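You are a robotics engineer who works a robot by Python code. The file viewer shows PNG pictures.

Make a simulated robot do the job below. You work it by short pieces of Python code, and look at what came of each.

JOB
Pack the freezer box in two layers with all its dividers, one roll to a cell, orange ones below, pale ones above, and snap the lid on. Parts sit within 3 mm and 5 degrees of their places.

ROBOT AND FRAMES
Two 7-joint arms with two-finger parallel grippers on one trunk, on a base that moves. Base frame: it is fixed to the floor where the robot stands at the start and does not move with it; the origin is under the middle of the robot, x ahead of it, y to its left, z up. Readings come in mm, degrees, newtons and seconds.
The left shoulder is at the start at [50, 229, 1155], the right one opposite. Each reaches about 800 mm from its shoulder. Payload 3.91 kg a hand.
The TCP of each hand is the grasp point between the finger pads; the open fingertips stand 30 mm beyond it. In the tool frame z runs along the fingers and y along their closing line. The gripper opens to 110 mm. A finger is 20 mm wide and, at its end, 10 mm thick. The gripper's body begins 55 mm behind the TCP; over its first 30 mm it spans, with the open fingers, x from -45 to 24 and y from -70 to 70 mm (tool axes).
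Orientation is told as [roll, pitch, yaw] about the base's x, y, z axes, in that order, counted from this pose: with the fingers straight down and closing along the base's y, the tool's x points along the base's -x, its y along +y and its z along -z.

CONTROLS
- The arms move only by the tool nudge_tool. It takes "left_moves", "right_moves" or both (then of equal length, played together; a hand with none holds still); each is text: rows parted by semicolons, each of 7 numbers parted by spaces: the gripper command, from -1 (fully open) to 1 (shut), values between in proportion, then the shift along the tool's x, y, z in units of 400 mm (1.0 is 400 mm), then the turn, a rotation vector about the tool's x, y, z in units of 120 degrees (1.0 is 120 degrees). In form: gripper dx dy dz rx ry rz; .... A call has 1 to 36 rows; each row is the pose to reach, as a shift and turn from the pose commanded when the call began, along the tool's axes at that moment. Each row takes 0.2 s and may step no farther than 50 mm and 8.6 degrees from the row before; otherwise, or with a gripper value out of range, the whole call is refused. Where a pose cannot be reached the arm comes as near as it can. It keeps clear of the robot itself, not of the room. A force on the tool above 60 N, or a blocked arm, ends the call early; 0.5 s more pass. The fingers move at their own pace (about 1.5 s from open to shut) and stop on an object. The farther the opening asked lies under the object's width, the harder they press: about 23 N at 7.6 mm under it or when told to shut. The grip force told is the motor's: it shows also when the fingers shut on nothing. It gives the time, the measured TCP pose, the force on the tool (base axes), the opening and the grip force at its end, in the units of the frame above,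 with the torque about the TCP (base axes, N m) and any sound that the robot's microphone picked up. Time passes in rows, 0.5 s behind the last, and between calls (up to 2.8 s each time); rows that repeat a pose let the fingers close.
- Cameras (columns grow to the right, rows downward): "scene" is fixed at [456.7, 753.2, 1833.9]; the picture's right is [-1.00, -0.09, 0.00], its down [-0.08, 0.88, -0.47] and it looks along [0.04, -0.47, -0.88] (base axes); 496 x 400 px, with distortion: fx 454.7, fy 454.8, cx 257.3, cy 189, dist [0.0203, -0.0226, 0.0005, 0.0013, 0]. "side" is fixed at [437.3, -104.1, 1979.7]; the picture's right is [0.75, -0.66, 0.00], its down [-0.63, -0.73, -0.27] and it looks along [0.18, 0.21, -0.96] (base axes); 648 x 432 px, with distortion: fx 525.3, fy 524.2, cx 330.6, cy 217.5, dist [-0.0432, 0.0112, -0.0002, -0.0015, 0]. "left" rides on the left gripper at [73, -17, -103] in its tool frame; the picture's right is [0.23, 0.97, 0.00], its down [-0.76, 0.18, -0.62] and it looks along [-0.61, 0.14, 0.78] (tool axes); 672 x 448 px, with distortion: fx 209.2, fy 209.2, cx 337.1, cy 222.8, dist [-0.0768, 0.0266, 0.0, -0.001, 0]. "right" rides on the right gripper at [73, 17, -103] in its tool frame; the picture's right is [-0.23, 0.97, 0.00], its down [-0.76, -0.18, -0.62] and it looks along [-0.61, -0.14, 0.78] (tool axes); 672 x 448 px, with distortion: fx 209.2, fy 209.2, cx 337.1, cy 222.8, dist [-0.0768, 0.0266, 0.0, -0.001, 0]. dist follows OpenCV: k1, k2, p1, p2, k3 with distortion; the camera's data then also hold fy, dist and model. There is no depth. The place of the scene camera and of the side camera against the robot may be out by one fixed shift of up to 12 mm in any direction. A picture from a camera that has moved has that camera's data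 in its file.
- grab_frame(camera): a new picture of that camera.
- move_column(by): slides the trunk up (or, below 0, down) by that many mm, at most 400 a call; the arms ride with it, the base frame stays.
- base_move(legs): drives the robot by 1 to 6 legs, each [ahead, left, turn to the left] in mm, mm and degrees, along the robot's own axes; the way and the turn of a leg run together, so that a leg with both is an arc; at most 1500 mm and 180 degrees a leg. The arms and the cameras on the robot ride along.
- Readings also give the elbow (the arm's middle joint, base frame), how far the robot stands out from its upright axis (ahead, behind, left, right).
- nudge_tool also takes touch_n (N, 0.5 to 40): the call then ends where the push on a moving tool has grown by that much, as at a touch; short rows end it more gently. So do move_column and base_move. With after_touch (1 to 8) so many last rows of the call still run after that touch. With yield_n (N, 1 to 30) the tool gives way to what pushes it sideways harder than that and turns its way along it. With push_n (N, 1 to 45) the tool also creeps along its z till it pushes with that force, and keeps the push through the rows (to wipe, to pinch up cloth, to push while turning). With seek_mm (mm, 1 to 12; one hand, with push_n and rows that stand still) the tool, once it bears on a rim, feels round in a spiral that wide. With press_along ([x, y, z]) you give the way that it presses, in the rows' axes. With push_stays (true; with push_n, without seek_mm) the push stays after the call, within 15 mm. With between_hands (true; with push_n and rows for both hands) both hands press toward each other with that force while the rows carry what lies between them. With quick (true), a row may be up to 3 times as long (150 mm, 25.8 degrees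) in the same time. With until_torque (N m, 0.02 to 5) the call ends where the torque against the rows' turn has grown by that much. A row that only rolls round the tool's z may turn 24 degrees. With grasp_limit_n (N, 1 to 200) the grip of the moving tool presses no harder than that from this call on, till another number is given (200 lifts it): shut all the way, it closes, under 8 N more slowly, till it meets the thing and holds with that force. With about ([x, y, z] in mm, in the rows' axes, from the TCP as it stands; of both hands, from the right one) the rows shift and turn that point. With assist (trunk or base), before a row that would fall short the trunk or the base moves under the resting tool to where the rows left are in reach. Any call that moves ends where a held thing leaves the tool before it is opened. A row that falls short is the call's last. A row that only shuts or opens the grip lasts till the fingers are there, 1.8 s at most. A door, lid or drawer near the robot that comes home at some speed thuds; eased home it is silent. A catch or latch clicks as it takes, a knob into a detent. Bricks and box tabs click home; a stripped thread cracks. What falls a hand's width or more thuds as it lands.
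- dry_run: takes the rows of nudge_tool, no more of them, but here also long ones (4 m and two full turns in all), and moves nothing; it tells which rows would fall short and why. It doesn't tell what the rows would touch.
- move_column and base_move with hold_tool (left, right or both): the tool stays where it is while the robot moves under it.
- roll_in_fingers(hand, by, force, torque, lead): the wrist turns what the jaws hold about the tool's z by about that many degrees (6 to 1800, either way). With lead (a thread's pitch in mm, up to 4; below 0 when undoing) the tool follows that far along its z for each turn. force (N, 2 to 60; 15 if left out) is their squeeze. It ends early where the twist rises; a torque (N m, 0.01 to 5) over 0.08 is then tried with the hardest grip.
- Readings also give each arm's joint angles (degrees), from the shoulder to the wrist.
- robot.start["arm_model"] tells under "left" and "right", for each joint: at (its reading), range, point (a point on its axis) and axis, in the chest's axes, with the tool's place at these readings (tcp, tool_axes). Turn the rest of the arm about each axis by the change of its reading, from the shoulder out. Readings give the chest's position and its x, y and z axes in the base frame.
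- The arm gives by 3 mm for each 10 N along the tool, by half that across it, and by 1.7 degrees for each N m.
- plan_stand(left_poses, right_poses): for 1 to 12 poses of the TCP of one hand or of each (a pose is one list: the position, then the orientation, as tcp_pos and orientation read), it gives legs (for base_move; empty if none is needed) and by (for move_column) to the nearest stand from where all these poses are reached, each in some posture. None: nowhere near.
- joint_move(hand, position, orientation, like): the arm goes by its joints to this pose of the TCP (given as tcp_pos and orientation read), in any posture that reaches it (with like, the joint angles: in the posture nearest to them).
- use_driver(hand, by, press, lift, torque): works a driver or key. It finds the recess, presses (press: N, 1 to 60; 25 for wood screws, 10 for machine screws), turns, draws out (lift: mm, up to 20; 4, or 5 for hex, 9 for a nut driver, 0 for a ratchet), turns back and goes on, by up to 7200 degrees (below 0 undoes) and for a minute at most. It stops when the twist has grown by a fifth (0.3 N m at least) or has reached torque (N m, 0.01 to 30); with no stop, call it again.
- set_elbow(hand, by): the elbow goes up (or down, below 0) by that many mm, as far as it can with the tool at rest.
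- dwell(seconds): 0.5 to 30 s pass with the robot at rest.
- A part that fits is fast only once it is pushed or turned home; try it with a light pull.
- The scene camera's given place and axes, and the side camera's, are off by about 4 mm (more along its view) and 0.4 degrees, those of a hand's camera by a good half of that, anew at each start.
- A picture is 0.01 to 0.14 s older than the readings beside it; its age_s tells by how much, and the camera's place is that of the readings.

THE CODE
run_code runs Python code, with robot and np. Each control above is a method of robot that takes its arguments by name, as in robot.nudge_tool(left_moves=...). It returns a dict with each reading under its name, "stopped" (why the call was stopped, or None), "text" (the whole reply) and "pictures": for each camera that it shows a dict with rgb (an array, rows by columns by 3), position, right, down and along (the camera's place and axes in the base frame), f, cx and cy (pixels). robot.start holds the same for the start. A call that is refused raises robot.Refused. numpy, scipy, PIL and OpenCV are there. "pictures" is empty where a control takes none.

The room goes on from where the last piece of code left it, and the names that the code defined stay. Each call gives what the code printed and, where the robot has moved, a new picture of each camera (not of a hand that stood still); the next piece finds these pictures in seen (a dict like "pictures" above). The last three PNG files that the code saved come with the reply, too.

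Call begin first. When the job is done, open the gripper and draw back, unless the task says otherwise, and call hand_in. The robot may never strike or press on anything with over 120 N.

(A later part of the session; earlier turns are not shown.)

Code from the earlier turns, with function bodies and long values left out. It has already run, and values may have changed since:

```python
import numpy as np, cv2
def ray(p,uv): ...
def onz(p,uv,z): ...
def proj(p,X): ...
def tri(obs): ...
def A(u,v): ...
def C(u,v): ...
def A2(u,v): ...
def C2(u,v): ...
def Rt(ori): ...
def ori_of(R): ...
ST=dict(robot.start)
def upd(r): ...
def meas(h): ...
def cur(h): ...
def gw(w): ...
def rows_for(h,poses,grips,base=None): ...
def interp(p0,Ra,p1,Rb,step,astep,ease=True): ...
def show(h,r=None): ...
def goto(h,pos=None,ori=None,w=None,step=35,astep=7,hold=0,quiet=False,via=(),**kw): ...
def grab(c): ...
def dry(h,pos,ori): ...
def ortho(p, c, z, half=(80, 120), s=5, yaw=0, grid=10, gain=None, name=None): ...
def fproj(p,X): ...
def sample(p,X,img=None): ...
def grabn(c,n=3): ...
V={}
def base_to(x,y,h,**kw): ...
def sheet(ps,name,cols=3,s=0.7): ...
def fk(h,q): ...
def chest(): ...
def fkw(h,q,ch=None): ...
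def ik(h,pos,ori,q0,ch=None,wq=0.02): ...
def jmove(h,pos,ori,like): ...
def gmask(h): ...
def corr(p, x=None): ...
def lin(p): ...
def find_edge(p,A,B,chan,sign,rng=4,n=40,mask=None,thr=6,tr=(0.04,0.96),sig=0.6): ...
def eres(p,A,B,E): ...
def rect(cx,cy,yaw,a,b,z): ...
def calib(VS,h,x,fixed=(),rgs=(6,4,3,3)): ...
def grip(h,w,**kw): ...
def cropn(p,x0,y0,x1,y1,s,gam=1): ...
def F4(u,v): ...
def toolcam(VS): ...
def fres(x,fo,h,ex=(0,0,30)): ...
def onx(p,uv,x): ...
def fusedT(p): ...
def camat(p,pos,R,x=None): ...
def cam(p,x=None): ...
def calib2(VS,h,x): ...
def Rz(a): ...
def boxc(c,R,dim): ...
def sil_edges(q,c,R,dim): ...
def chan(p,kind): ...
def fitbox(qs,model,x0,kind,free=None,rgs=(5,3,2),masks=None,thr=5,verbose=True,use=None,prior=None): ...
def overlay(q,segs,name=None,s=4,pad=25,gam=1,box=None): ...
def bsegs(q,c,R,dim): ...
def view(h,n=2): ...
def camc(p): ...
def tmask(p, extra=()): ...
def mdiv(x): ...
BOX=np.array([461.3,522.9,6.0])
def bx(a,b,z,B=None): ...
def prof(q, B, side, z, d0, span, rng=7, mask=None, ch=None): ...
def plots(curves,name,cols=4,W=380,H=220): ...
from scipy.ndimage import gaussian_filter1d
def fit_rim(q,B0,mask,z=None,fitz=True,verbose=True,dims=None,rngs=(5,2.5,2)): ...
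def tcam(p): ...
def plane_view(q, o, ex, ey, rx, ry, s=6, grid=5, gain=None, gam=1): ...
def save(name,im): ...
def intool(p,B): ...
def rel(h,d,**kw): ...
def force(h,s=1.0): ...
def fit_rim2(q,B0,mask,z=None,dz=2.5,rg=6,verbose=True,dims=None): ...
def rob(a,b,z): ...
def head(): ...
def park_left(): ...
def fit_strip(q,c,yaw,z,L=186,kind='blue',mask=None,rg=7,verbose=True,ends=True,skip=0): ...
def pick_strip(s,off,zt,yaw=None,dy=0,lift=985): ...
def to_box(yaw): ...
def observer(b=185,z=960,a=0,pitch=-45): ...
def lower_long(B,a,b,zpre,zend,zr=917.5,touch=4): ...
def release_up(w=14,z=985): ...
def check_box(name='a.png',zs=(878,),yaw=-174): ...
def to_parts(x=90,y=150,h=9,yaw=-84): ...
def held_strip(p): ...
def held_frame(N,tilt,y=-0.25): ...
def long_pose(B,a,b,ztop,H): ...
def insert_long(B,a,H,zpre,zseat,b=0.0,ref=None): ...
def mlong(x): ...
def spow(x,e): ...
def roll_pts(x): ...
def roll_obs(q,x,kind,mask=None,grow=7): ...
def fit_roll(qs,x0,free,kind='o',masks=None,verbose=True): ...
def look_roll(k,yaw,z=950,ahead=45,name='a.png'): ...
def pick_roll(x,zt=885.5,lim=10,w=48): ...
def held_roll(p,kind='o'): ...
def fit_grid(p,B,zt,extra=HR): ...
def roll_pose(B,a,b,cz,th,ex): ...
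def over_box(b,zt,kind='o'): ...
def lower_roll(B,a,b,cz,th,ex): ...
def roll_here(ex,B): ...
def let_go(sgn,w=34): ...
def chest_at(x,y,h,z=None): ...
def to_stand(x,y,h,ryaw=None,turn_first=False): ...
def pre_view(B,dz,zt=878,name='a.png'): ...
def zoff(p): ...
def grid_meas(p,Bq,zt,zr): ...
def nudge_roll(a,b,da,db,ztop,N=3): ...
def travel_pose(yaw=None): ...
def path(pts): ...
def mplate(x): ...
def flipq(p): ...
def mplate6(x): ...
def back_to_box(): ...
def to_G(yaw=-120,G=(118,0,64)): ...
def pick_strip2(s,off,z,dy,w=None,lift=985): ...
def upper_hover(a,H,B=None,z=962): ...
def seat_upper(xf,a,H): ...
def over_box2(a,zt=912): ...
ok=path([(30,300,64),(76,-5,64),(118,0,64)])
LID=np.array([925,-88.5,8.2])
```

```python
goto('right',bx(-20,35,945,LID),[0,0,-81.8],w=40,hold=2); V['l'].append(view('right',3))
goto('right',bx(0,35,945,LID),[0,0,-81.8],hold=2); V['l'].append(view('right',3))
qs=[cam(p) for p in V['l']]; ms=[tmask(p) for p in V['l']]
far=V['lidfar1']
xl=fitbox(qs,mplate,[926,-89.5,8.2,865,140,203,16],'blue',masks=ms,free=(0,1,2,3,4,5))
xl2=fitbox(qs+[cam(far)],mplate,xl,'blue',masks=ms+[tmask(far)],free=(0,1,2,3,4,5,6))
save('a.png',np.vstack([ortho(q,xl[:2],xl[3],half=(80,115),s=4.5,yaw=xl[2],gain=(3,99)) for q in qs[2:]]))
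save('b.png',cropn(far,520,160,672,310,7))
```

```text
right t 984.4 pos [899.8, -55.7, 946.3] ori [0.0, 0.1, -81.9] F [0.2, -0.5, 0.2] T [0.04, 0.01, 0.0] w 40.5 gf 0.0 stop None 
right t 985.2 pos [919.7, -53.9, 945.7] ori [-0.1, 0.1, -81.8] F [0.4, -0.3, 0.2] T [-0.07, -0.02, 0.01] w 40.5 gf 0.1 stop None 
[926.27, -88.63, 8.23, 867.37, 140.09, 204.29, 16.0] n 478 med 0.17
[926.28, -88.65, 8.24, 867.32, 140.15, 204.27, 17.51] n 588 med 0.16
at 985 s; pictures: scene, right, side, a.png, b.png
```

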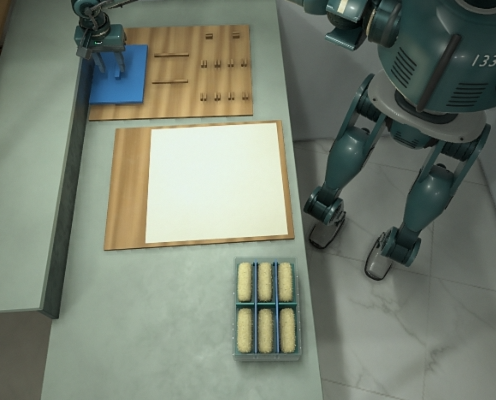

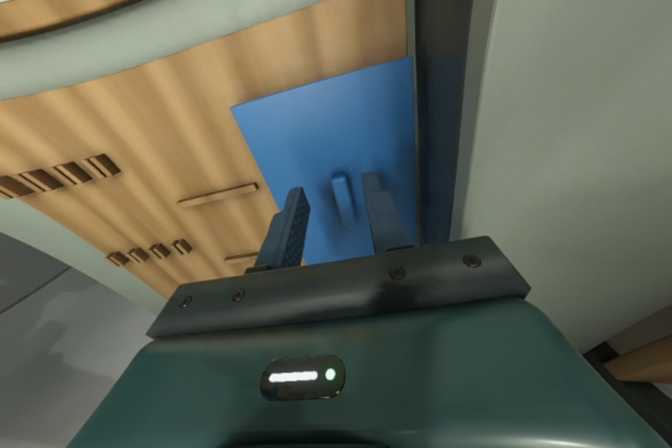

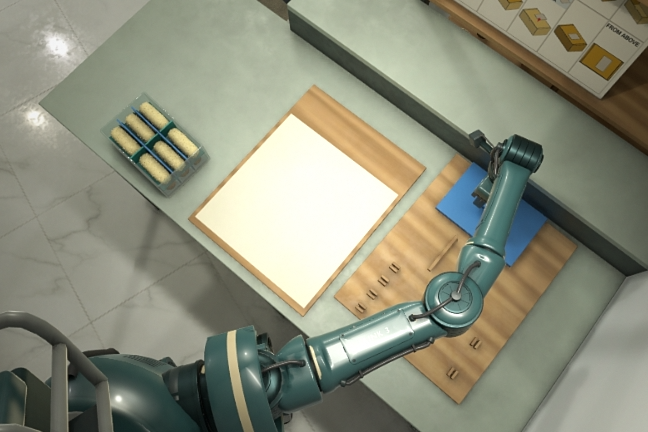

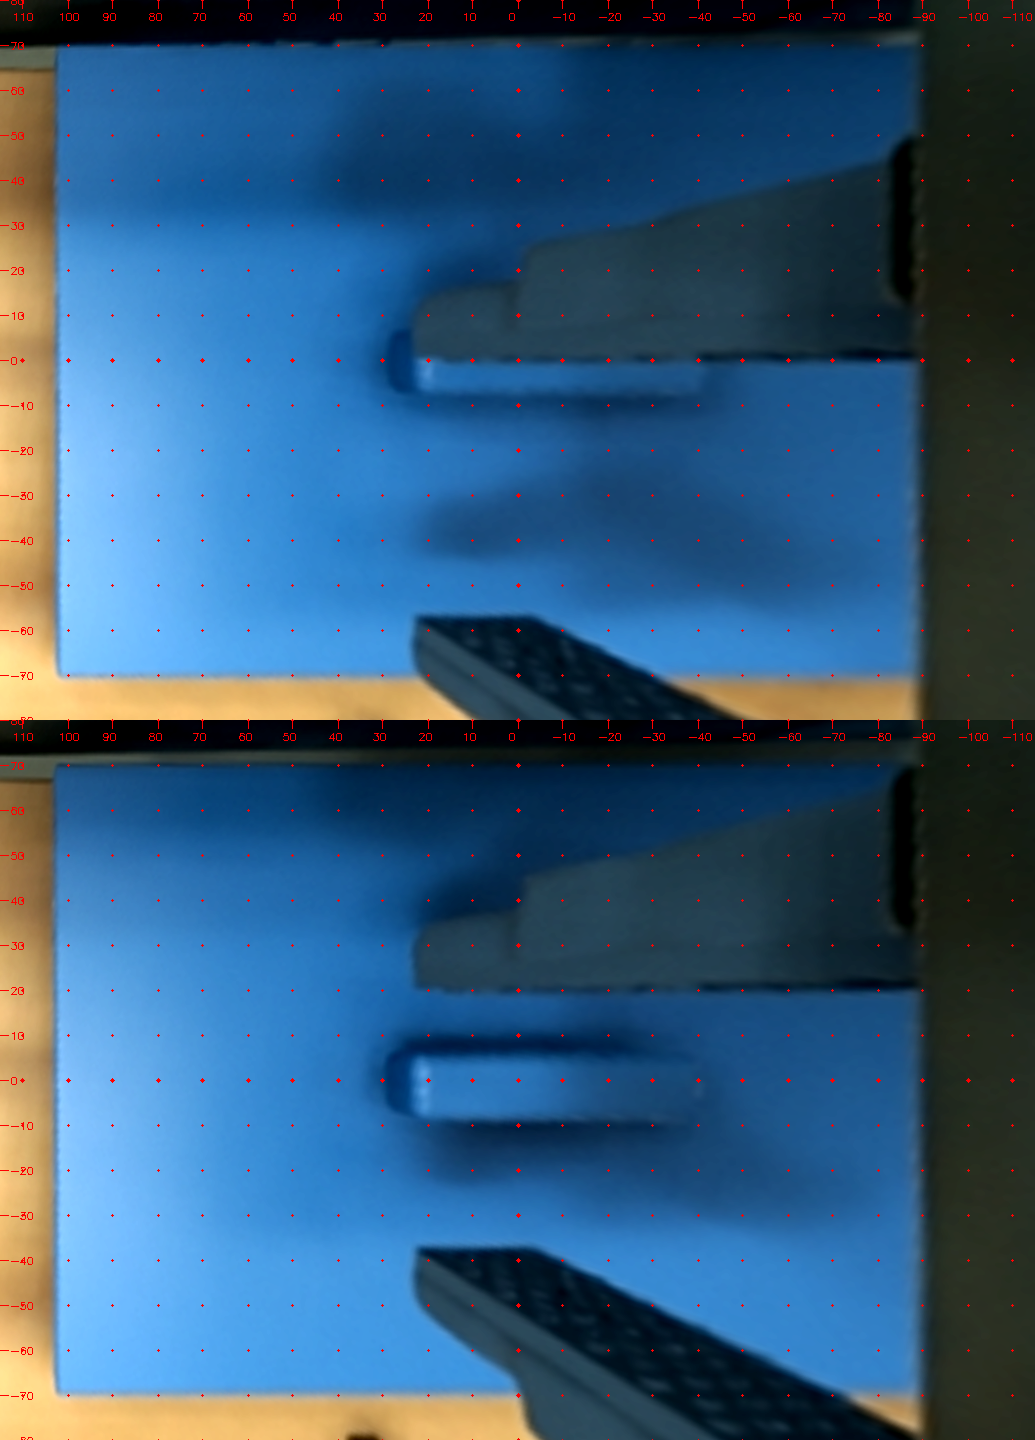

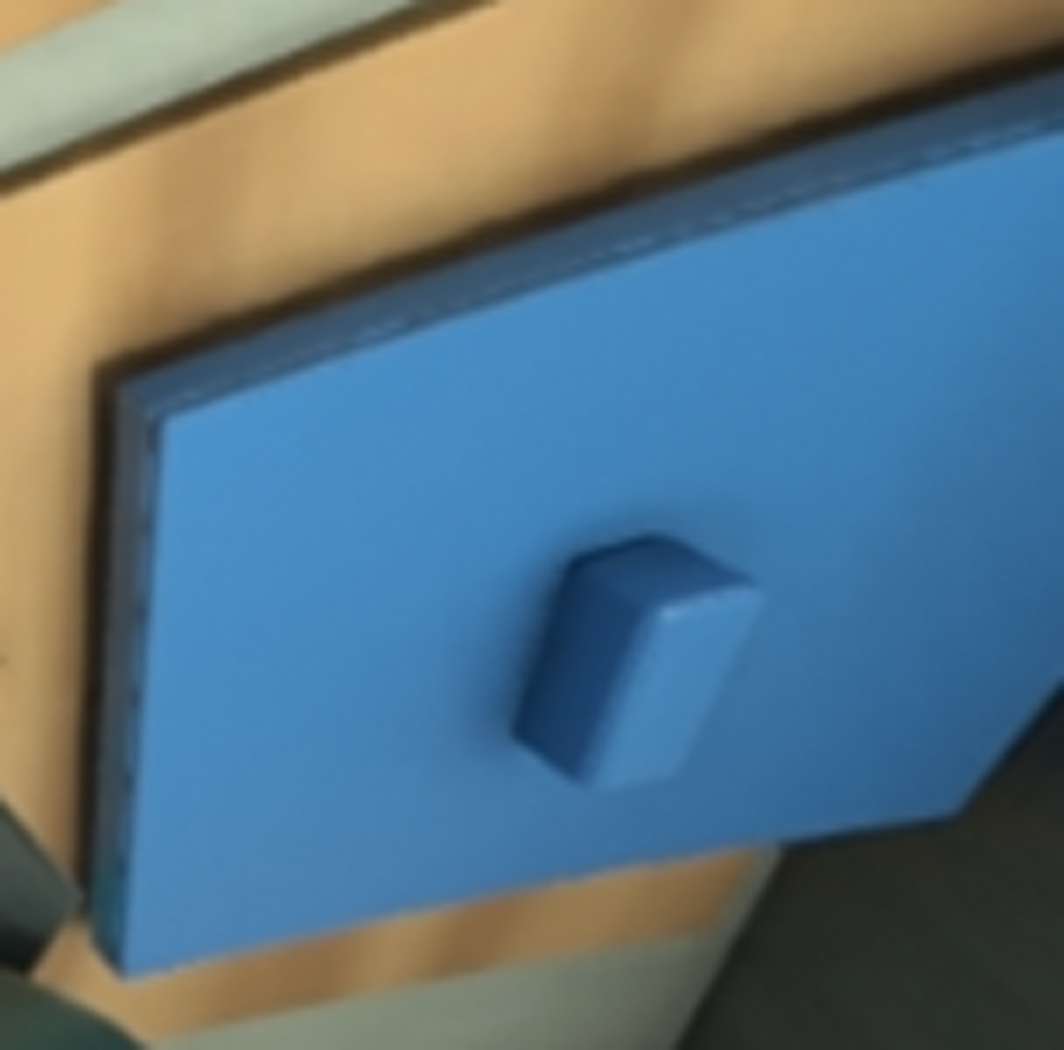

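```python
d=np.mean([p['cmd'][0]-fusedT(p)[0] for p in V['l'][2:]],0); print('cmd-fused',d)
tgt=xl2[:2]+d[:2]; yawL=xl2[2]-90
goto('right',[*tgt,925],[0,0,yawL],w=30,hold=2)
p=view('right',3); q=camc(p)
x3=fitbox([q],mplate,np.r_[tgt,xl2[2:]],'blue',masks=[tmask(p)],free=(0,1,2,3))
tgt=x3[:2]
goto('right',[*tgt,910],[0,0,x3[2]-90],hold=1,quiet=True)
r=goto('right',[*tgt,894],[0,0,x3[2]-90],step=2,touch_n=3); force('right',1.0)
```

```text
cmd-fused [ 0.2 -1.4 -1. ]
right t 986.0 pos [927.7, -89.5, 927.3] ori [-0.1, 0.1, -81.7] F [-0.1, -0.5, 0.1] T [-0.01, 0.04, -0.05] w 32.4 gf 0.1 stop None 
[926.46, -90.78, 8.25, 865.48, 140.15, 204.27, 17.51] n 106 med 0.06
right t 989.2 pos [925.7, -89.2, 898.0] ori [0.0, 0.1, -81.8] F [-0.3, 1.2, 0.8] T [0.01, -0.02, 0.07] w 30.5 gf 0.1 stop stopped in row 8 (right hand): the force on the tool changed by as much as was asked; the commanded pose now lies on the row's line, as far along as the tool got 
mean F [-0.5, 0.4, -0.6] T [0.0, 0.0, 0.06] pos [925.8, -89.3, 898.0]
at 990 s; pictures: scene, right, side
```

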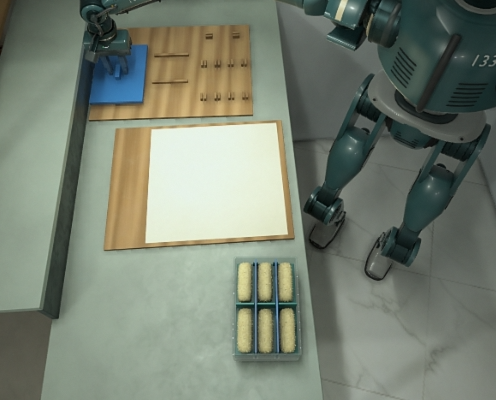

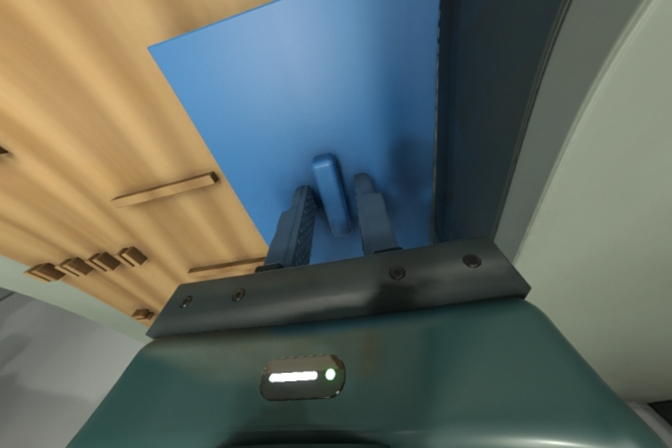

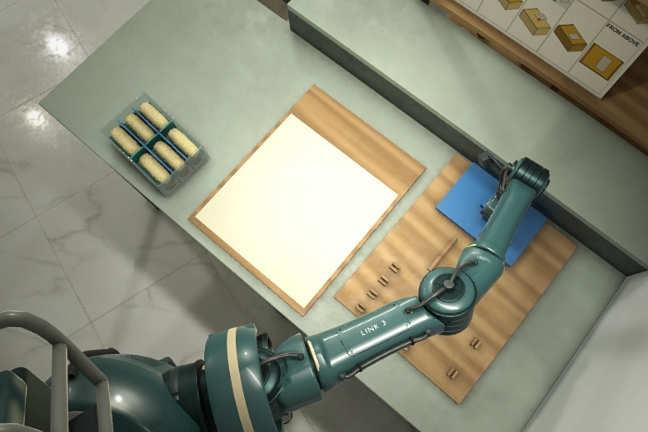

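```python
rel('right',[0,0,0.5],quiet=True)
grip('right',0,n=7,grasp_limit_n=200)
def held_lid(p,x0=None,free=(0,1,2,3)):
    q=flipq(p)
    x0=[0,0,90,-31,140.15,204.27,17.5] if x0 is None else x0
    return fitbox([q],mplate,x0,'blue',masks=[tmask(p)],free=free)
p=view('right',3); V['lid0']=p; h0=held_lid(p)
r=rel('right',[0,0,12],step=4,touch_n=8); force('right',1.0)
p=view('right',3); V['lid1']=p; h1=held_lid(p)
```

```text
right t 992.4 pos [925.7, -89.3, 898.0] ori [-0.1, 0.1, -81.8] F [-0.8, -0.2, 0.7] T [-0.01, 0.02, -0.03] w 13.4 gf 23.0 stop None 
[-0.34, -0.1, 89.98, -30.13, 140.15, 204.27, 17.5] n 98 med 0.05
right t 993.4 pos [926.9, -89.2, 908.2] ori [-0.1, 0.1, -81.8] F [0.1, -0.5, -1.0] T [0.01, -0.01, 0.02] w 13.4 gf 23.2 stop None 
mean F [0.3, 0.3, -0.7] T [0.03, -0.03, -0.02] pos [927.1, -89.4, 908.0]
[-0.33, -0.19, 90.05, -30.01, 140.15, 204.27, 17.5] n 90 med 0.05
at 994 s; pictures: scene, right, side
```

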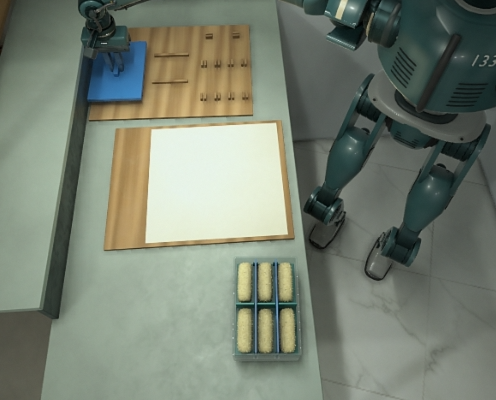

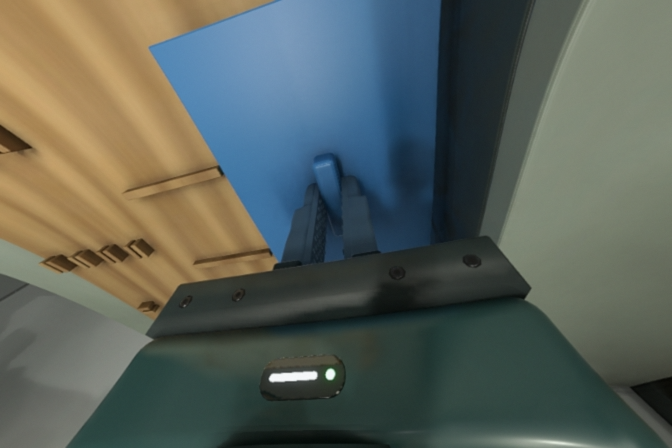

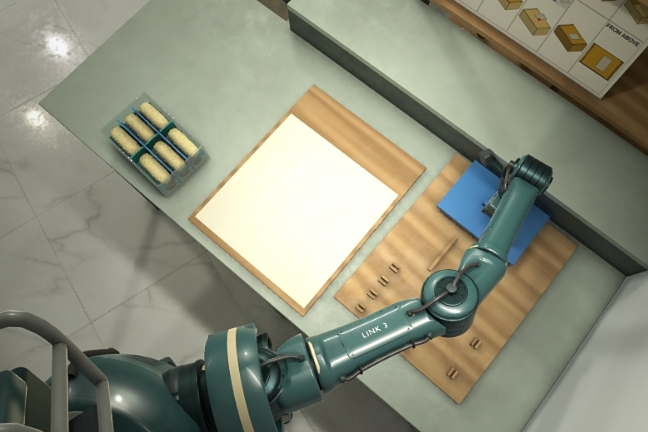

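```python
r=goto('right',bx(-4,0,930,LID),step=6,touch_n=5,quiet=True); print(r['stopped'])
if not r['stopped']:
    r=goto('right',bx(-40,0,1010,LID),via=[(bx(-20,0,945,LID),None)],step=15,quiet=True); print(r['stopped'])
    r=goto('right',rob(420,-170,1060),via=[(bx(-100,0,1060,LID),None)],step=25,hold=1)
    p=view('right',3); h2=held_lid(p,h1)
```

```text
None
None
right t 1004.3 pos [454.4, 300.6, 1056.8] ori [0.0, 0.0, -81.8] F [1.2, -0.5, -0.8] T [-0.02, 0.0, -0.01] w 13.4 gf 22.9 stop None 
[-0.41, -0.12, 90.01, -36.67, 140.15, 204.27, 17.5] n 101 med 0.1
at 1004 s; pictures: scene, right, side
```

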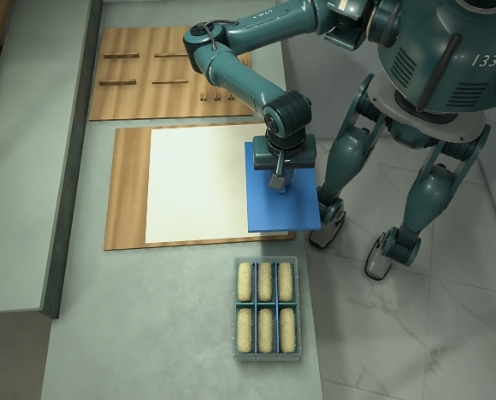

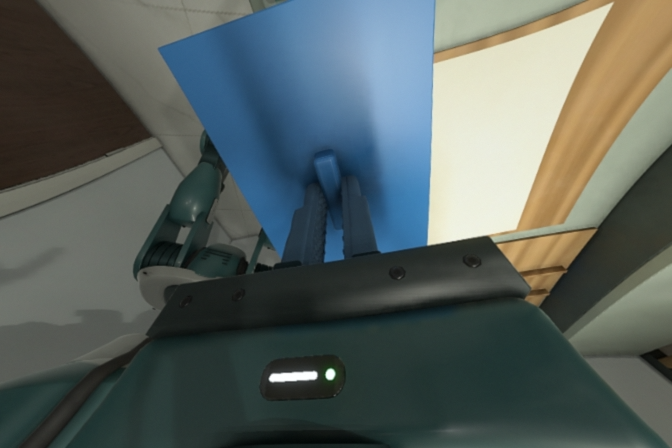

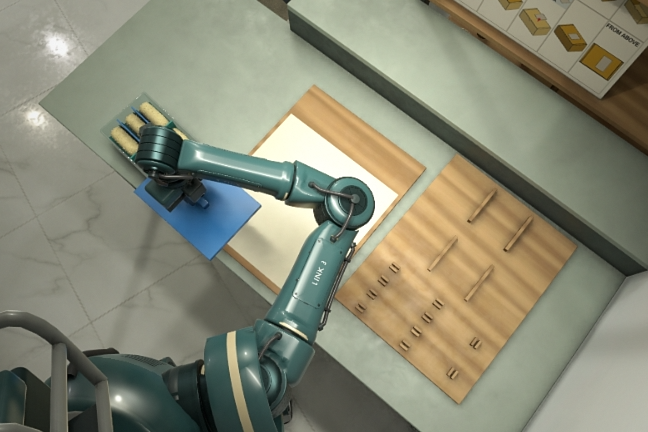

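```python
p=view('right',1); h3=held_lid(p,h2); print(ST['time'])
r=goto('right',[630,225,925],via=[([600,235,990],None)],step=22,hold=1)
p=view('right',1); h4=held_lid(p,h3); print(ST['time'])
force('right',3.0)
p=view('right',3); h5=held_lid(p,h4); print(ST['time']); V['lid2']=p
```

```text
[-0.41, -0.13, 90.01, -36.67, 140.15, 204.27, 17.5] n 101 med 0.1
1004.3
right t 1008.0 pos [630.4, 223.7, 921.0] ori [-0.1, 0.1, -81.8] F [0.5, 0.6, 0.1] T [-0.03, 0.0, 0.02] w 13.4 gf 23.3 stop None 
[-0.29, -0.2, 90.09, -37.03, 140.15, 204.27, 17.5] n 101 med 0.07
1008.0
mean F [0.5, 0.1, -1.8] T [-0.02, -0.01, 0.01] pos [630.2, 223.8, 921.1]
[-0.29, -0.2, 90.08, -37.03, 140.15, 204.27, 17.5] n 101 med 0.07
1011.0
at 1011 s; pictures: scene, right, side
```

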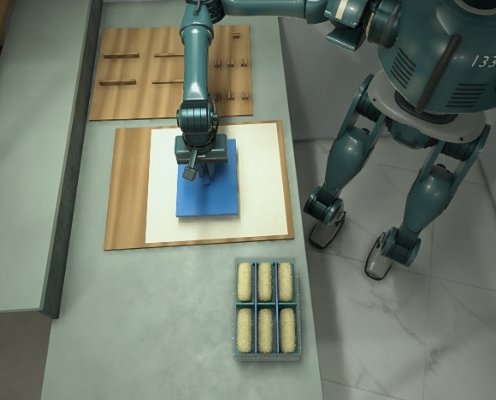

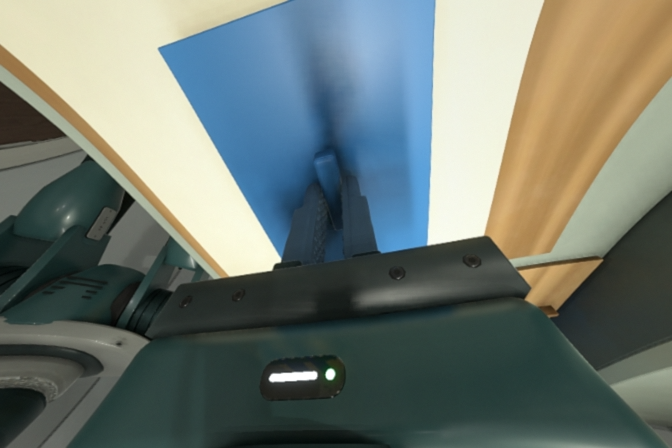

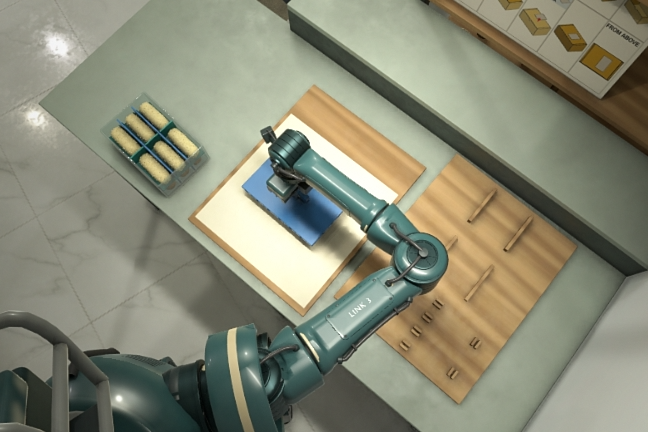

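```python
ps=[V['l'][0],V['l'][1],V['l'][3],V['lid0']]
out=[]
for p in ps:
    q=cam(p); cl=Rz(8.2).T@(q['position']-np.r_[LID[:2],0]); 
    # profile along a at z=936 plane
    a=np.arange(40,140,0.5); bs=np.linspace(10,60,11)
    X=np.stack([[bx(aa,bb,936,LID) for aa in a] for bb in bs])
    I=np.median(sample(q,X,q['rgb'].astype(np.float32).mean(2)),0); g=np.gradient(gaussian_filter1d(I,1.5))
    idx=[i for i in range(2,len(g)-2) if abs(g[i])>0.9 and abs(g[i])==abs(g[i-2:i+3]).max()]
    print('cam',cl.round(1),[(a[i],round(float(g[i]),1)) for i in idx])
save('a.png',np.hstack([cropn(p,380,0,672,260,2) for p in ps[1:]]))
```

```text
cam [ -90.    75.2 1060.4] [(np.float64(63.0), -10.9)]
cam [  20.3   99.6 1090.9] [(np.float64(55.0), -3.5), (np.float64(59.5), -4.2), (np.float64(64.5), 1.7), (np.float64(67.5), 1.5), (np.float64(77.5), 8.4), (np.float64(84.0), 7.3)]
cam [  19.5  110.2 1047.3] [(np.float64(51.5), -2.1), (np.float64(54.0), -2.7), (np.float64(59.5), 1.7), (np.float64(63.5), 1.0), (np.float64(76.0), 8.8), (np.float64(84.0), 8.0)]
cam [ 20.8  73.4 998.2] [(np.float64(45.5), -6.1), (np.float64(51.5), 1.4), (np.float64(72.0), 9.8), (np.float64(84.5), 8.2), (np.float64(110.5), -33.5)]
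at 1011 s; pictures: a.png
```

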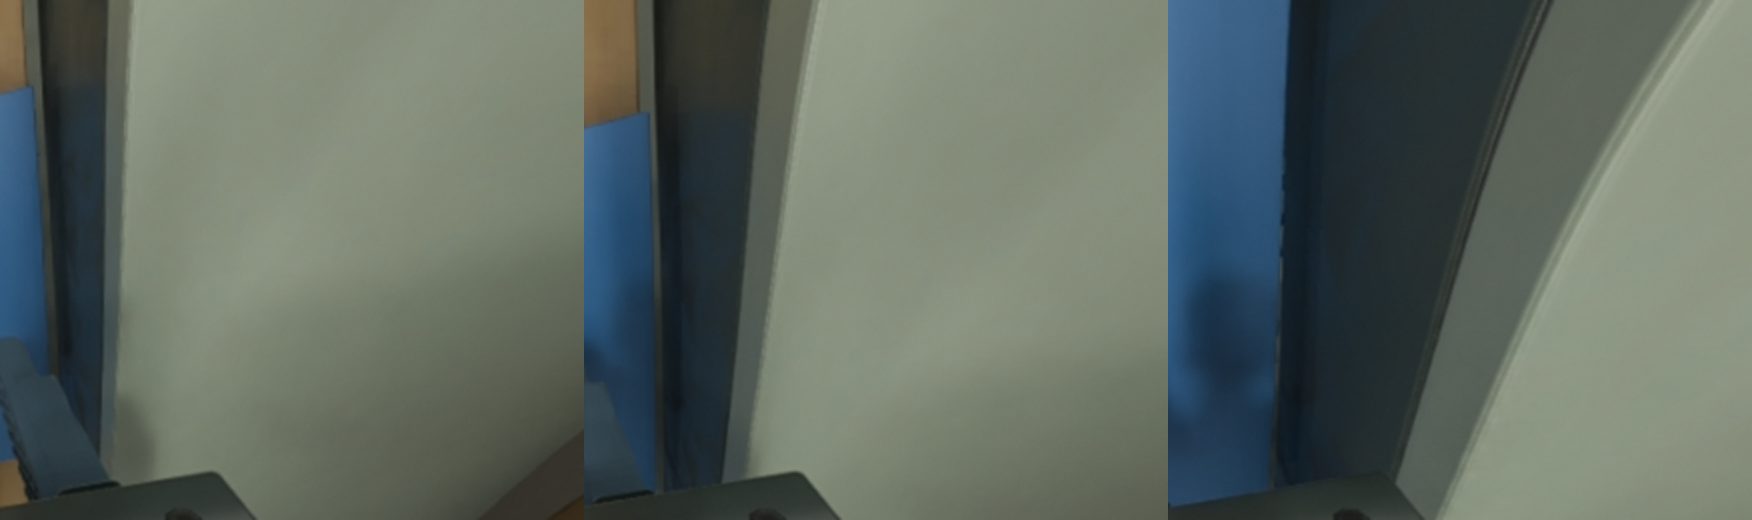

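```python
goto('right',[605,240,918],hold=1,quiet=True)
r=goto('right',[605,240,890],step=2.5,touch_n=3); force('right',1.0)
p=view('right',3); h6=held_lid(p,h5)
print('lid top z',fusedT(p)[0][2]+h6[3])
```

```text
right t 1014.4 pos [607.2, 240.0, 895.9] ori [0.0, 0.0, -81.8] F [-0.5, -0.1, 0.2] T [-0.04, 0.04, -0.04] w 13.4 gf 23.2 stop stopped in row 11 (right hand): the force on the tool changed by as much as was asked; the commanded pose now lies on the row's line, as far along as the tool got 
mean F [0.8, -0.4, -0.1] T [0.03, -0.03, -0.05] pos [606.2, 237.8, 895.7]
[-0.31, -0.26, 90.09, -37.05, 140.15, 204.27, 17.5] n 101 med 0.07
lid top z 859.3080259710371
at 1015 s; pictures: scene, right, side
```

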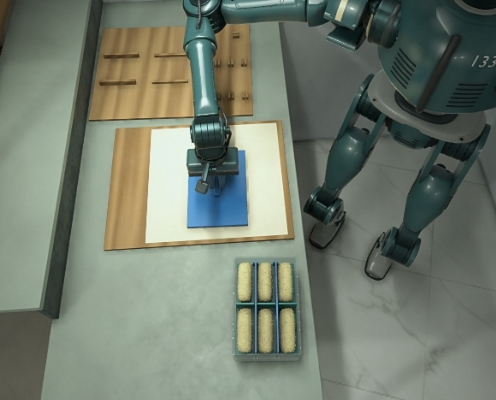

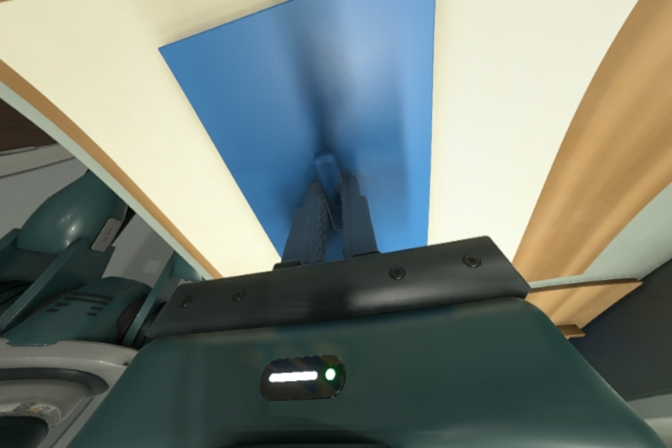

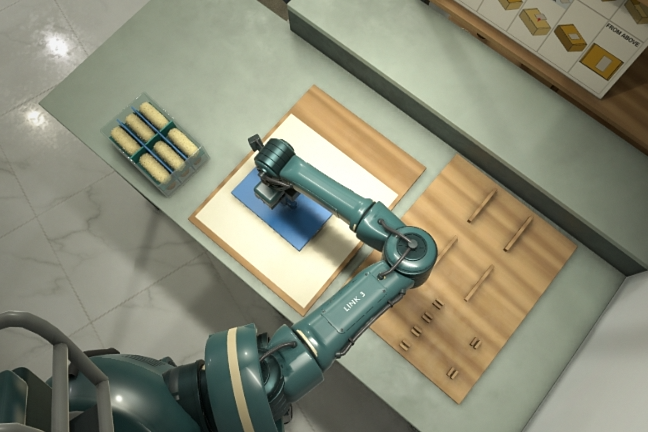

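```python
grip('right',32,n=4)
rel('right',[0,0,50],step=10,quiet=True); p=view('right',3)
xl3=fitbox([cam(p)],mplate,[606,239,8.2,859.3,140.15,204.27,11],'blue',masks=[tmask(p)],free=(0,1,2,3))
ok=back_to_box(); print(ok)
observer(b=195,z=955,pitch=-45)
Bq=check_box('a.png',zs=(912,)); print(Bq)
```

```text
right t 1016.5 pos [606.2, 237.8, 895.7] ori [0.0, 0.1, -81.8] F [0.5, -0.2, 0.7] T [0.04, 0.01, -0.01] w 32.1 gf 0.0 stop None 
[606.09, 238.49, 8.28, 859.45, 140.15, 204.27, 11.0] n 130 med 0.12
base [[-27.209348059829615, 41.57621168599955, 0.0]] -> [68.2, -7.9, 64.0] [68.0, -5.2, 1180.5] [0.4388, 0.8986, 0.0002] stop None out [496.0, 295.0, 589.0, 500.0]
base [[257.57479124953164, 168.06625750804415, 0.0]] -> [34.9, 296.3, 63.8] [32.1, 296.9, 1179.9] [0.4425, 0.8968, -0.0003] stop None out [496.0, 295.0, 588.0, 500.0]
base [[1.850777725521398, 3.254938065572675, 0.0], [0, 0, -57.73729841489868]] -> [32.3, 302.5, 4.9] [29.6, 300.6, 1179.8] [0.9964, 0.0843, -0.0001] stop None out [496.0, 295.0, 588.0, 501.0]
base [[35.451407834204105, 177.04157049284476, 0.0], [0, 0, 1.1640314133917613]] -> [48.9, 482.6, 5.9] [49.0, 483.5, 1180.3] [0.9949, 0.1009, 0.0] stop None out [496.0, 295.0, 588.0, 500.0]
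True
rim [463.41, 523.78, 6.01, 917.63] n [3, 4, 5, 5] of [3, 4, 7, 5] med 0.02 [0.02, -0.01, 0.02, -0.01]
[463.4 523.8   6.  917.6]
at 1037 s; pictures: scene, right, left, side, a.png
```

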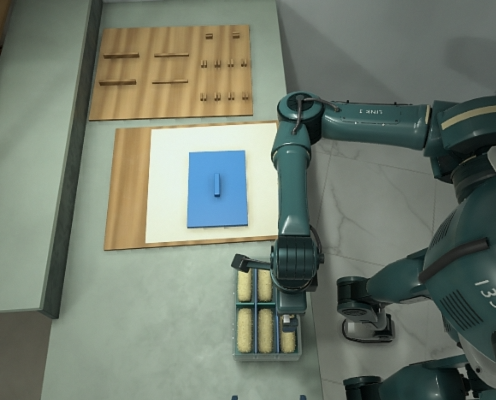

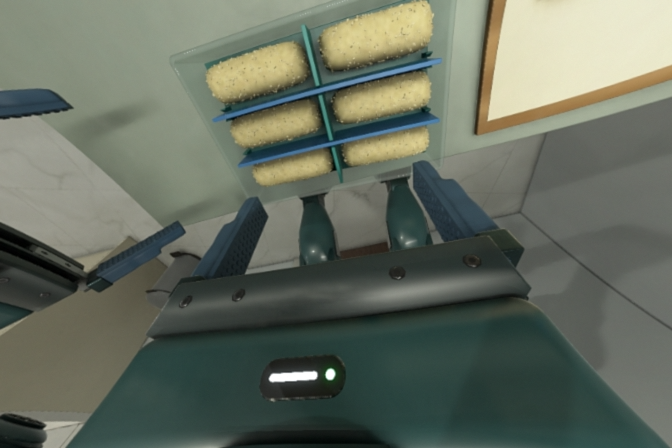

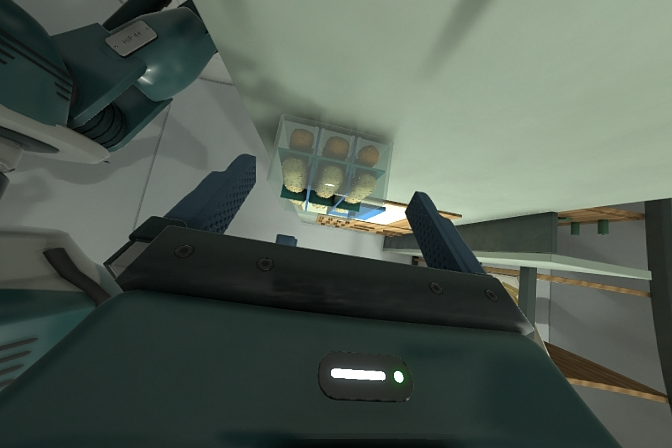

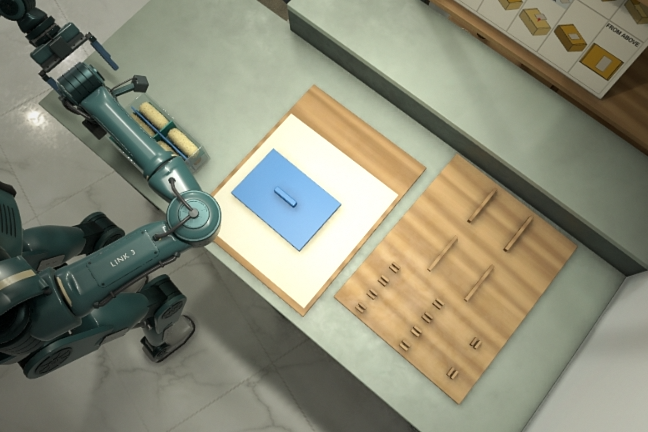

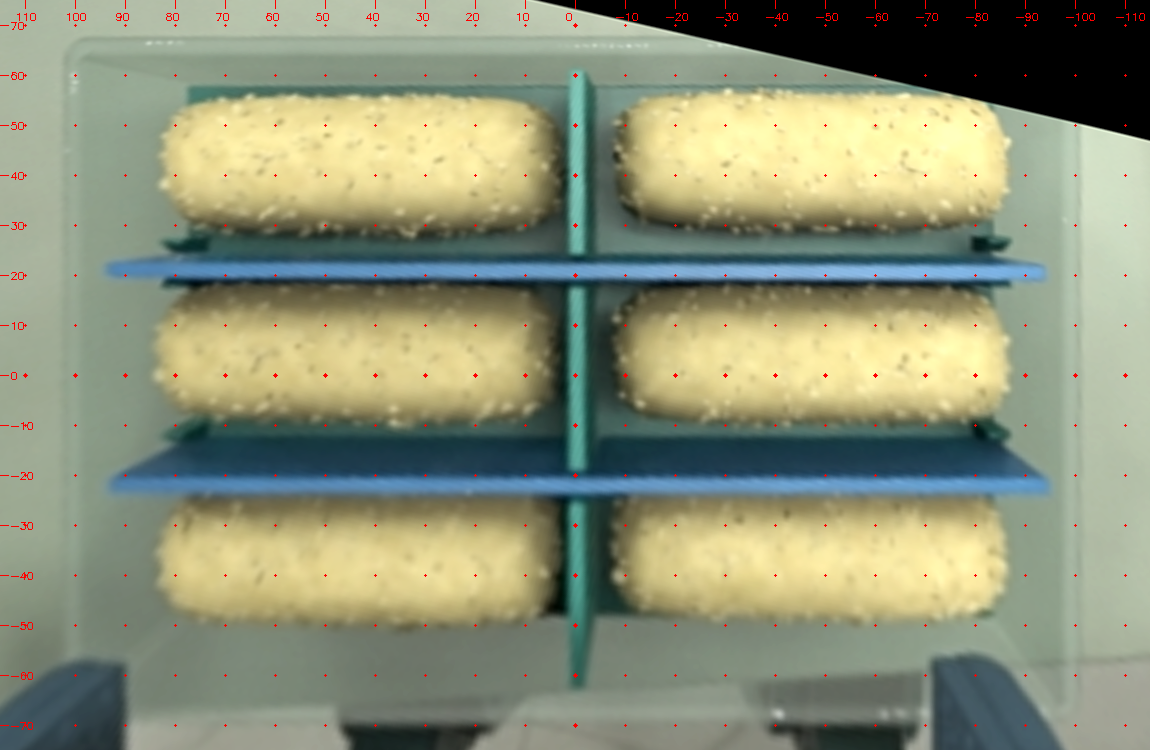

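```python
BM=np.array([462.8,523.7,6.0])
goto('right',bx(0,0,1000,BM),[0,0,-84],w=14,quiet=True)
goto('right',bx(0,0,968,BM),[0,0,-84],hold=3); p=view('right',5); V['ref']=p
Bref=fit_rim2(cam(p),BM,tmask(p),z=917.5,rg=4,dz=2); print('cmd-fused',p['cmd'][0]-fusedT(p)[0])
V['oref']=view('left',5)
save('a.png',ortho(cam(p),Bref[:2],Bref[3],half=(80,115),s=4.5,yaw=Bref[2],gain=(15,98)))
save('b.png',cv2.resize(p['rgb'],None,fx=2,fy=2,interpolation=cv2.INTER_CUBIC))
L2=xl3.copy()
goto('right',bx(0,10,930,L2),[0,0,L2[2]-90],w=30,via=[(bx(0,0,1000,BM),None),(bx(0,10,1000,L2),None)],hold=2)
p=view('right',3); x3=fitbox([camc(p)],mplate,L2,'blue',masks=[tmask(p)],free=(0,1,2,3))
```

```text
right t 1041.1 pos [461.3, 523.5, 968.0] ori [-0.1, 0.1, -83.9] F [-0.5, -0.2, -0.2] T [0.0, 0.01, 0.0] w 13.4 gf 0.1 stop None 
rim [461.96, 524.17, 5.94, 917.95] n [8, 0, 5, 2] of [8, 0, 5, 2] med 0.06 [-0.0, 0.0, 0.06, 0.0]
cmd-fused [ 1.6 -0.9  0.3]
right t 1044.8 pos [604.8, 249.9, 929.9] ori [-0.3, 0.2, -81.6] F [-0.2, -0.3, 0.3] T [-0.02, -0.04, -0.01] w 29.6 gf 0.0 stop None 
[606.4, 236.35, 8.23, 860.06, 140.15, 204.27, 11.0] n 117 med 0.08
at 1045 s; pictures: scene, right, side, a.png, b.png
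```

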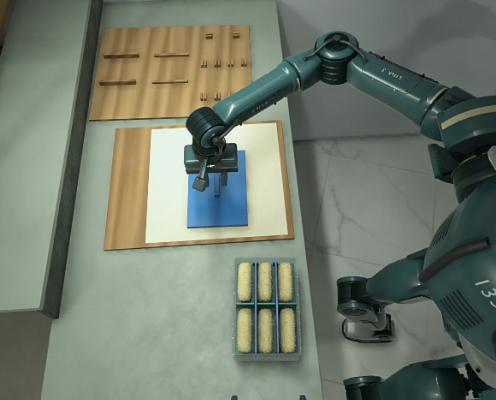

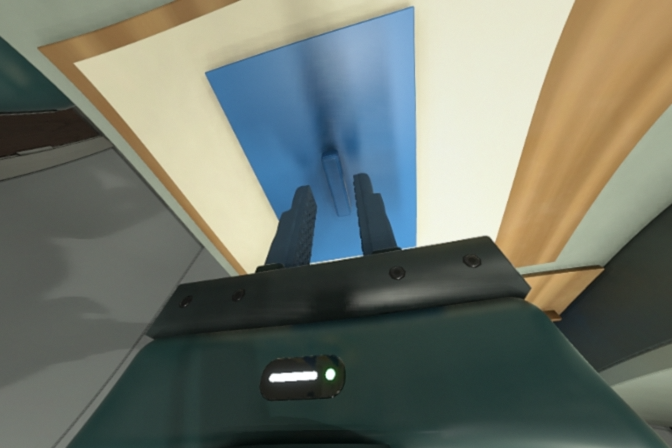

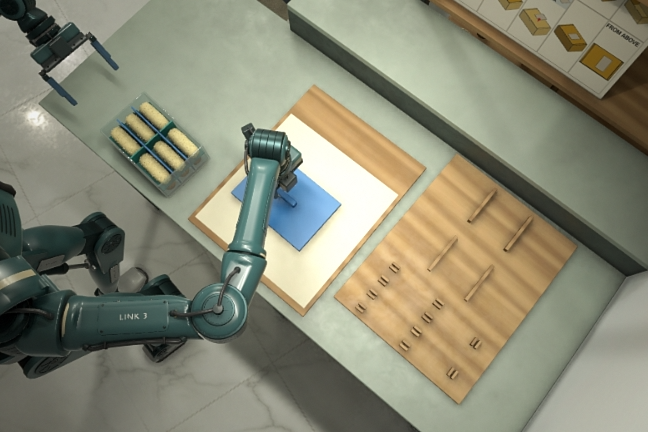

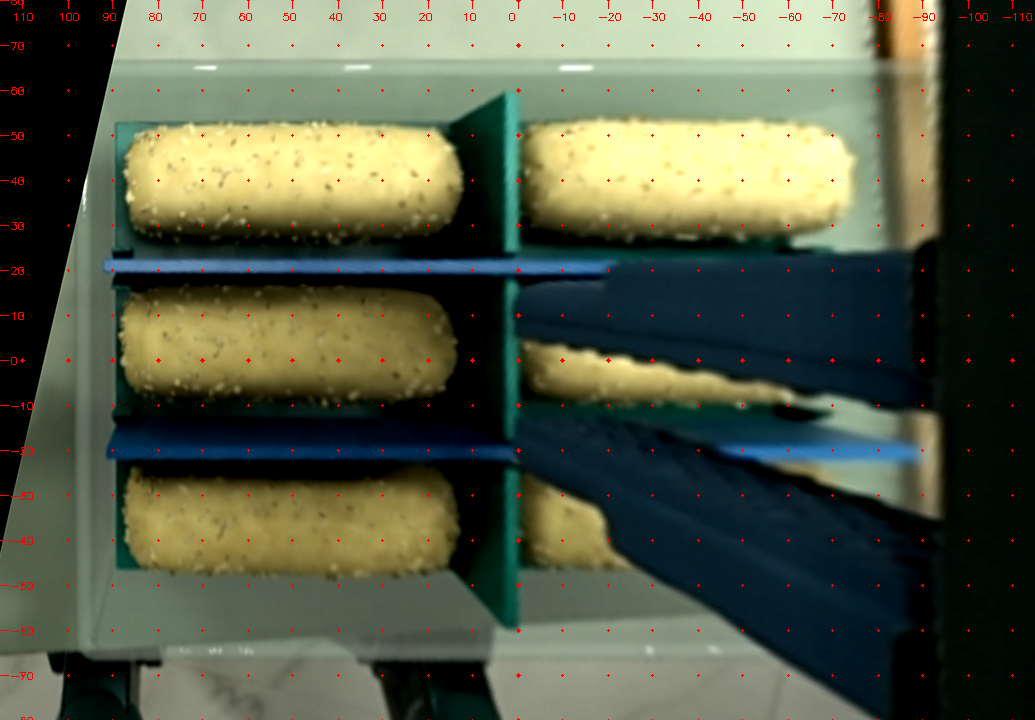

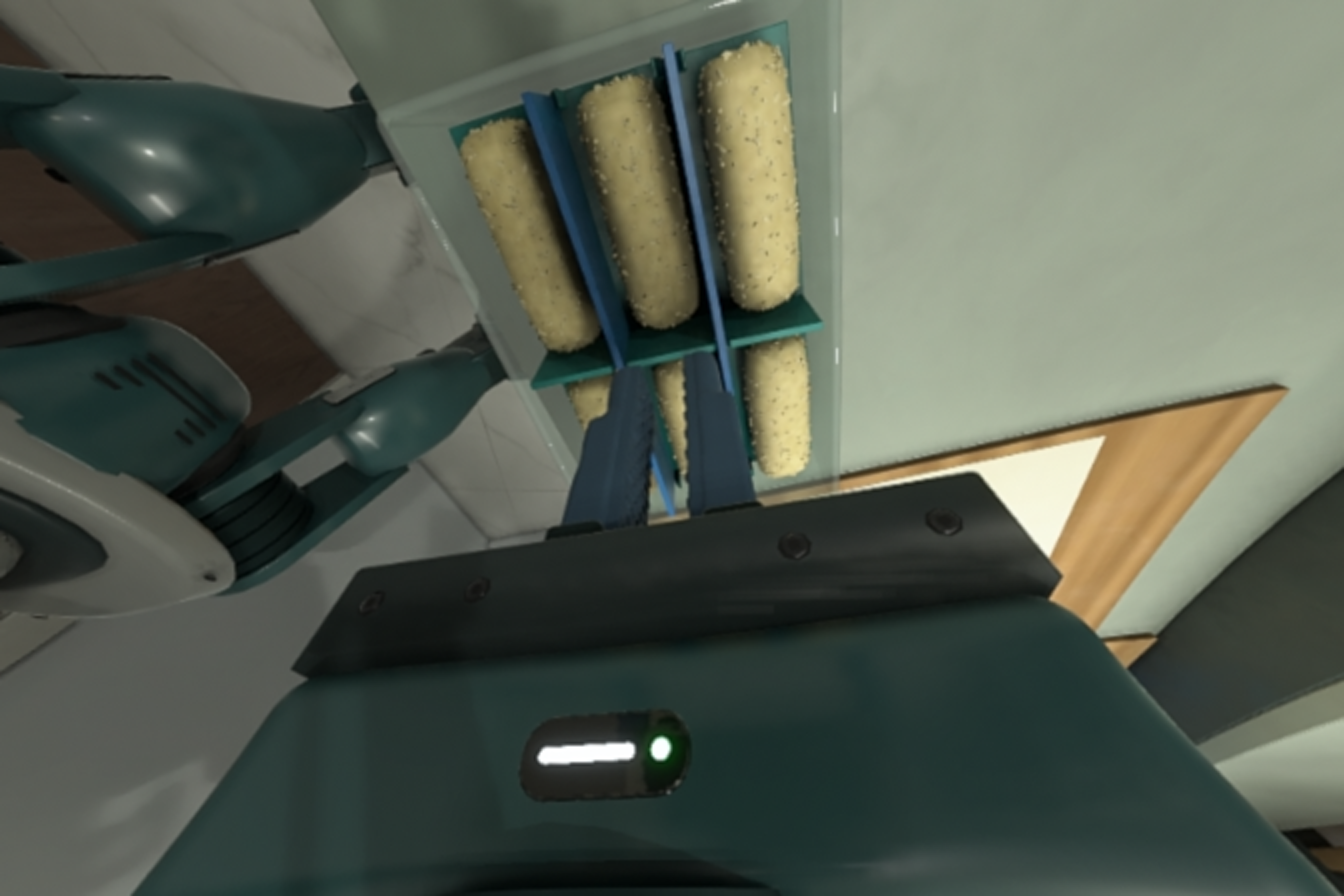

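```python
goto('right',[*x3[:2],905],[0,0,x3[2]-90],hold=1,quiet=True)
r=goto('right',[*x3[:2],886],[0,0,x3[2]-90],step=2,touch_n=3); force('right',0.6)
rel('right',[0,0,0.5],quiet=True)
grip('right',0,n=7,grasp_limit_n=200)
H0=[0,0,90,-30.3,140.15,204.27,11]
p=view('right',3); h0=held_lid(p,H0)
r=rel('right',[0,0,25],step=4,hold=1); p=view('right',2); h1=held_lid(p,h0)
r=goto('right',np.r_[cur('right')[0][:2],990],step=8,hold=1); p=view('right',2); h2=held_lid(p,h1)
```

```text
right t 1048.2 pos [606.3, 236.2, 889.9] ori [-0.3, 0.2, -81.6] F [-0.2, 0.8, 0.6] T [-0.01, -0.03, 0.01] w 29.5 gf 0.0 stop stopped in row 10 (right hand): the force on the tool changed by as much as was asked; the commanded pose now lies on the row's line, as far along as the tool got 
mean F [-0.3, 0.2, 0.0] T [0.04, -0.02, 0.0] pos [606.3, 236.2, 889.9]
right t 1051.0 pos [606.9, 238.0, 890.3] ori [-0.2, 0.2, -81.6] F [-0.8, -0.7, 0.3] T [-0.01, -0.04, -0.01] w 13.2 gf 22.4 stop None 
[0.7, -0.39, 89.91, -30.46, 140.15, 204.27, 11.0] n 98 med 0.06
right t 1053.1 pos [605.8, 236.6, 914.0] ori [-0.3, 0.2, -81.6] F [-0.2, 0.0, -1.4] T [0.02, -0.02, 0.01] w 13.2 gf 23.3 stop None 
[0.7, -0.38, 89.93, -30.48, 140.15, 204.27, 11.0] n 98 med 0.07
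right t 1055.8 pos [604.8, 236.8, 988.7] ori [-0.3, 0.2, -81.6] F [-0.5, 0.1, -0.6] T [-0.03, 0.01, -0.02] w 13.2 gf 22.7 stop None 
[0.7, -0.37, 89.93, -30.46, 140.15, 204.27, 11.0] n 98 med 0.06
at 1056 s; pictures: scene, right, side
```

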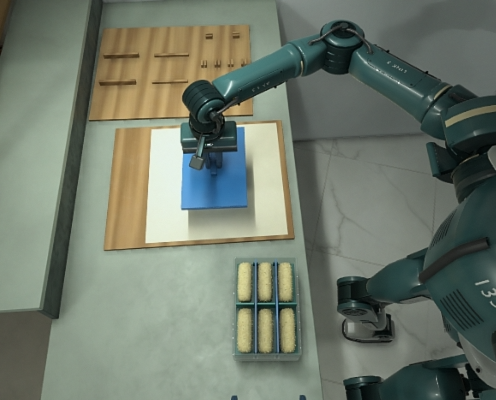

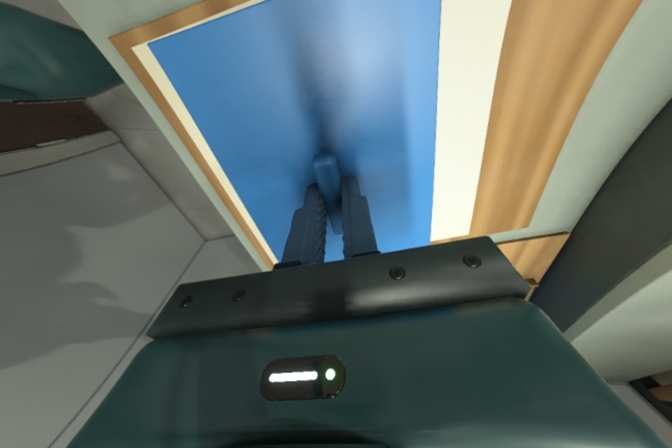

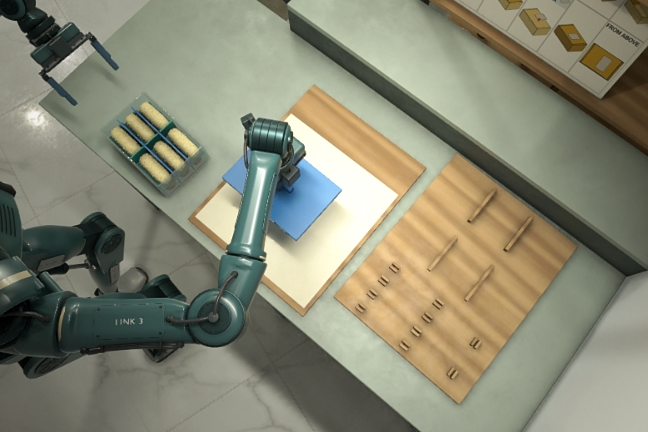

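```python
def lid_pose(B,ztcp,h):
    R=Rt([0,0,B[2]-90+(90-h[2])]); off=R@np.array([h[0],-h[1],0]); return np.r_[B[:2]-off[:2],ztcp],R
goto('right',*lid_pose(BM,990,h2),step=12,quiet=True)
goto('right',*lid_pose(BM,968,h2),step=6,touch_n=4,hold=2)
p=view('right',5); V['hov']=p; h3=held_lid(p,h2); print('cmd-fused',p['cmd'][0]-fusedT(p)[0])
V['ohov']=view('left',5)
save('b.png',cropn(V['ohov'],250,95,420,250,7))
def land(p): return ortho(cam(p),[620,400],847.5,half=(220,110),s=3,yaw=6,gain=(3,99))
save('a.png',np.hstack([land(V['ref']),land(p)]))
```

```text
right t 1063.4 pos [460.8, 523.8, 965.3] ori [0.2, -0.1, -84.0] F [-0.6, 0.1, -1.7] T [-0.03, 0.01, -0.06] w 13.2 gf 23.1 stop None 
[0.72, -0.41, 90.02, -30.29, 140.15, 204.27, 11.0] n 98 med 0.07
cmd-fused [ 1.8 -1.7  2.7]
at 1063 s; pictures: scene, right, side, b.png, a.png
```

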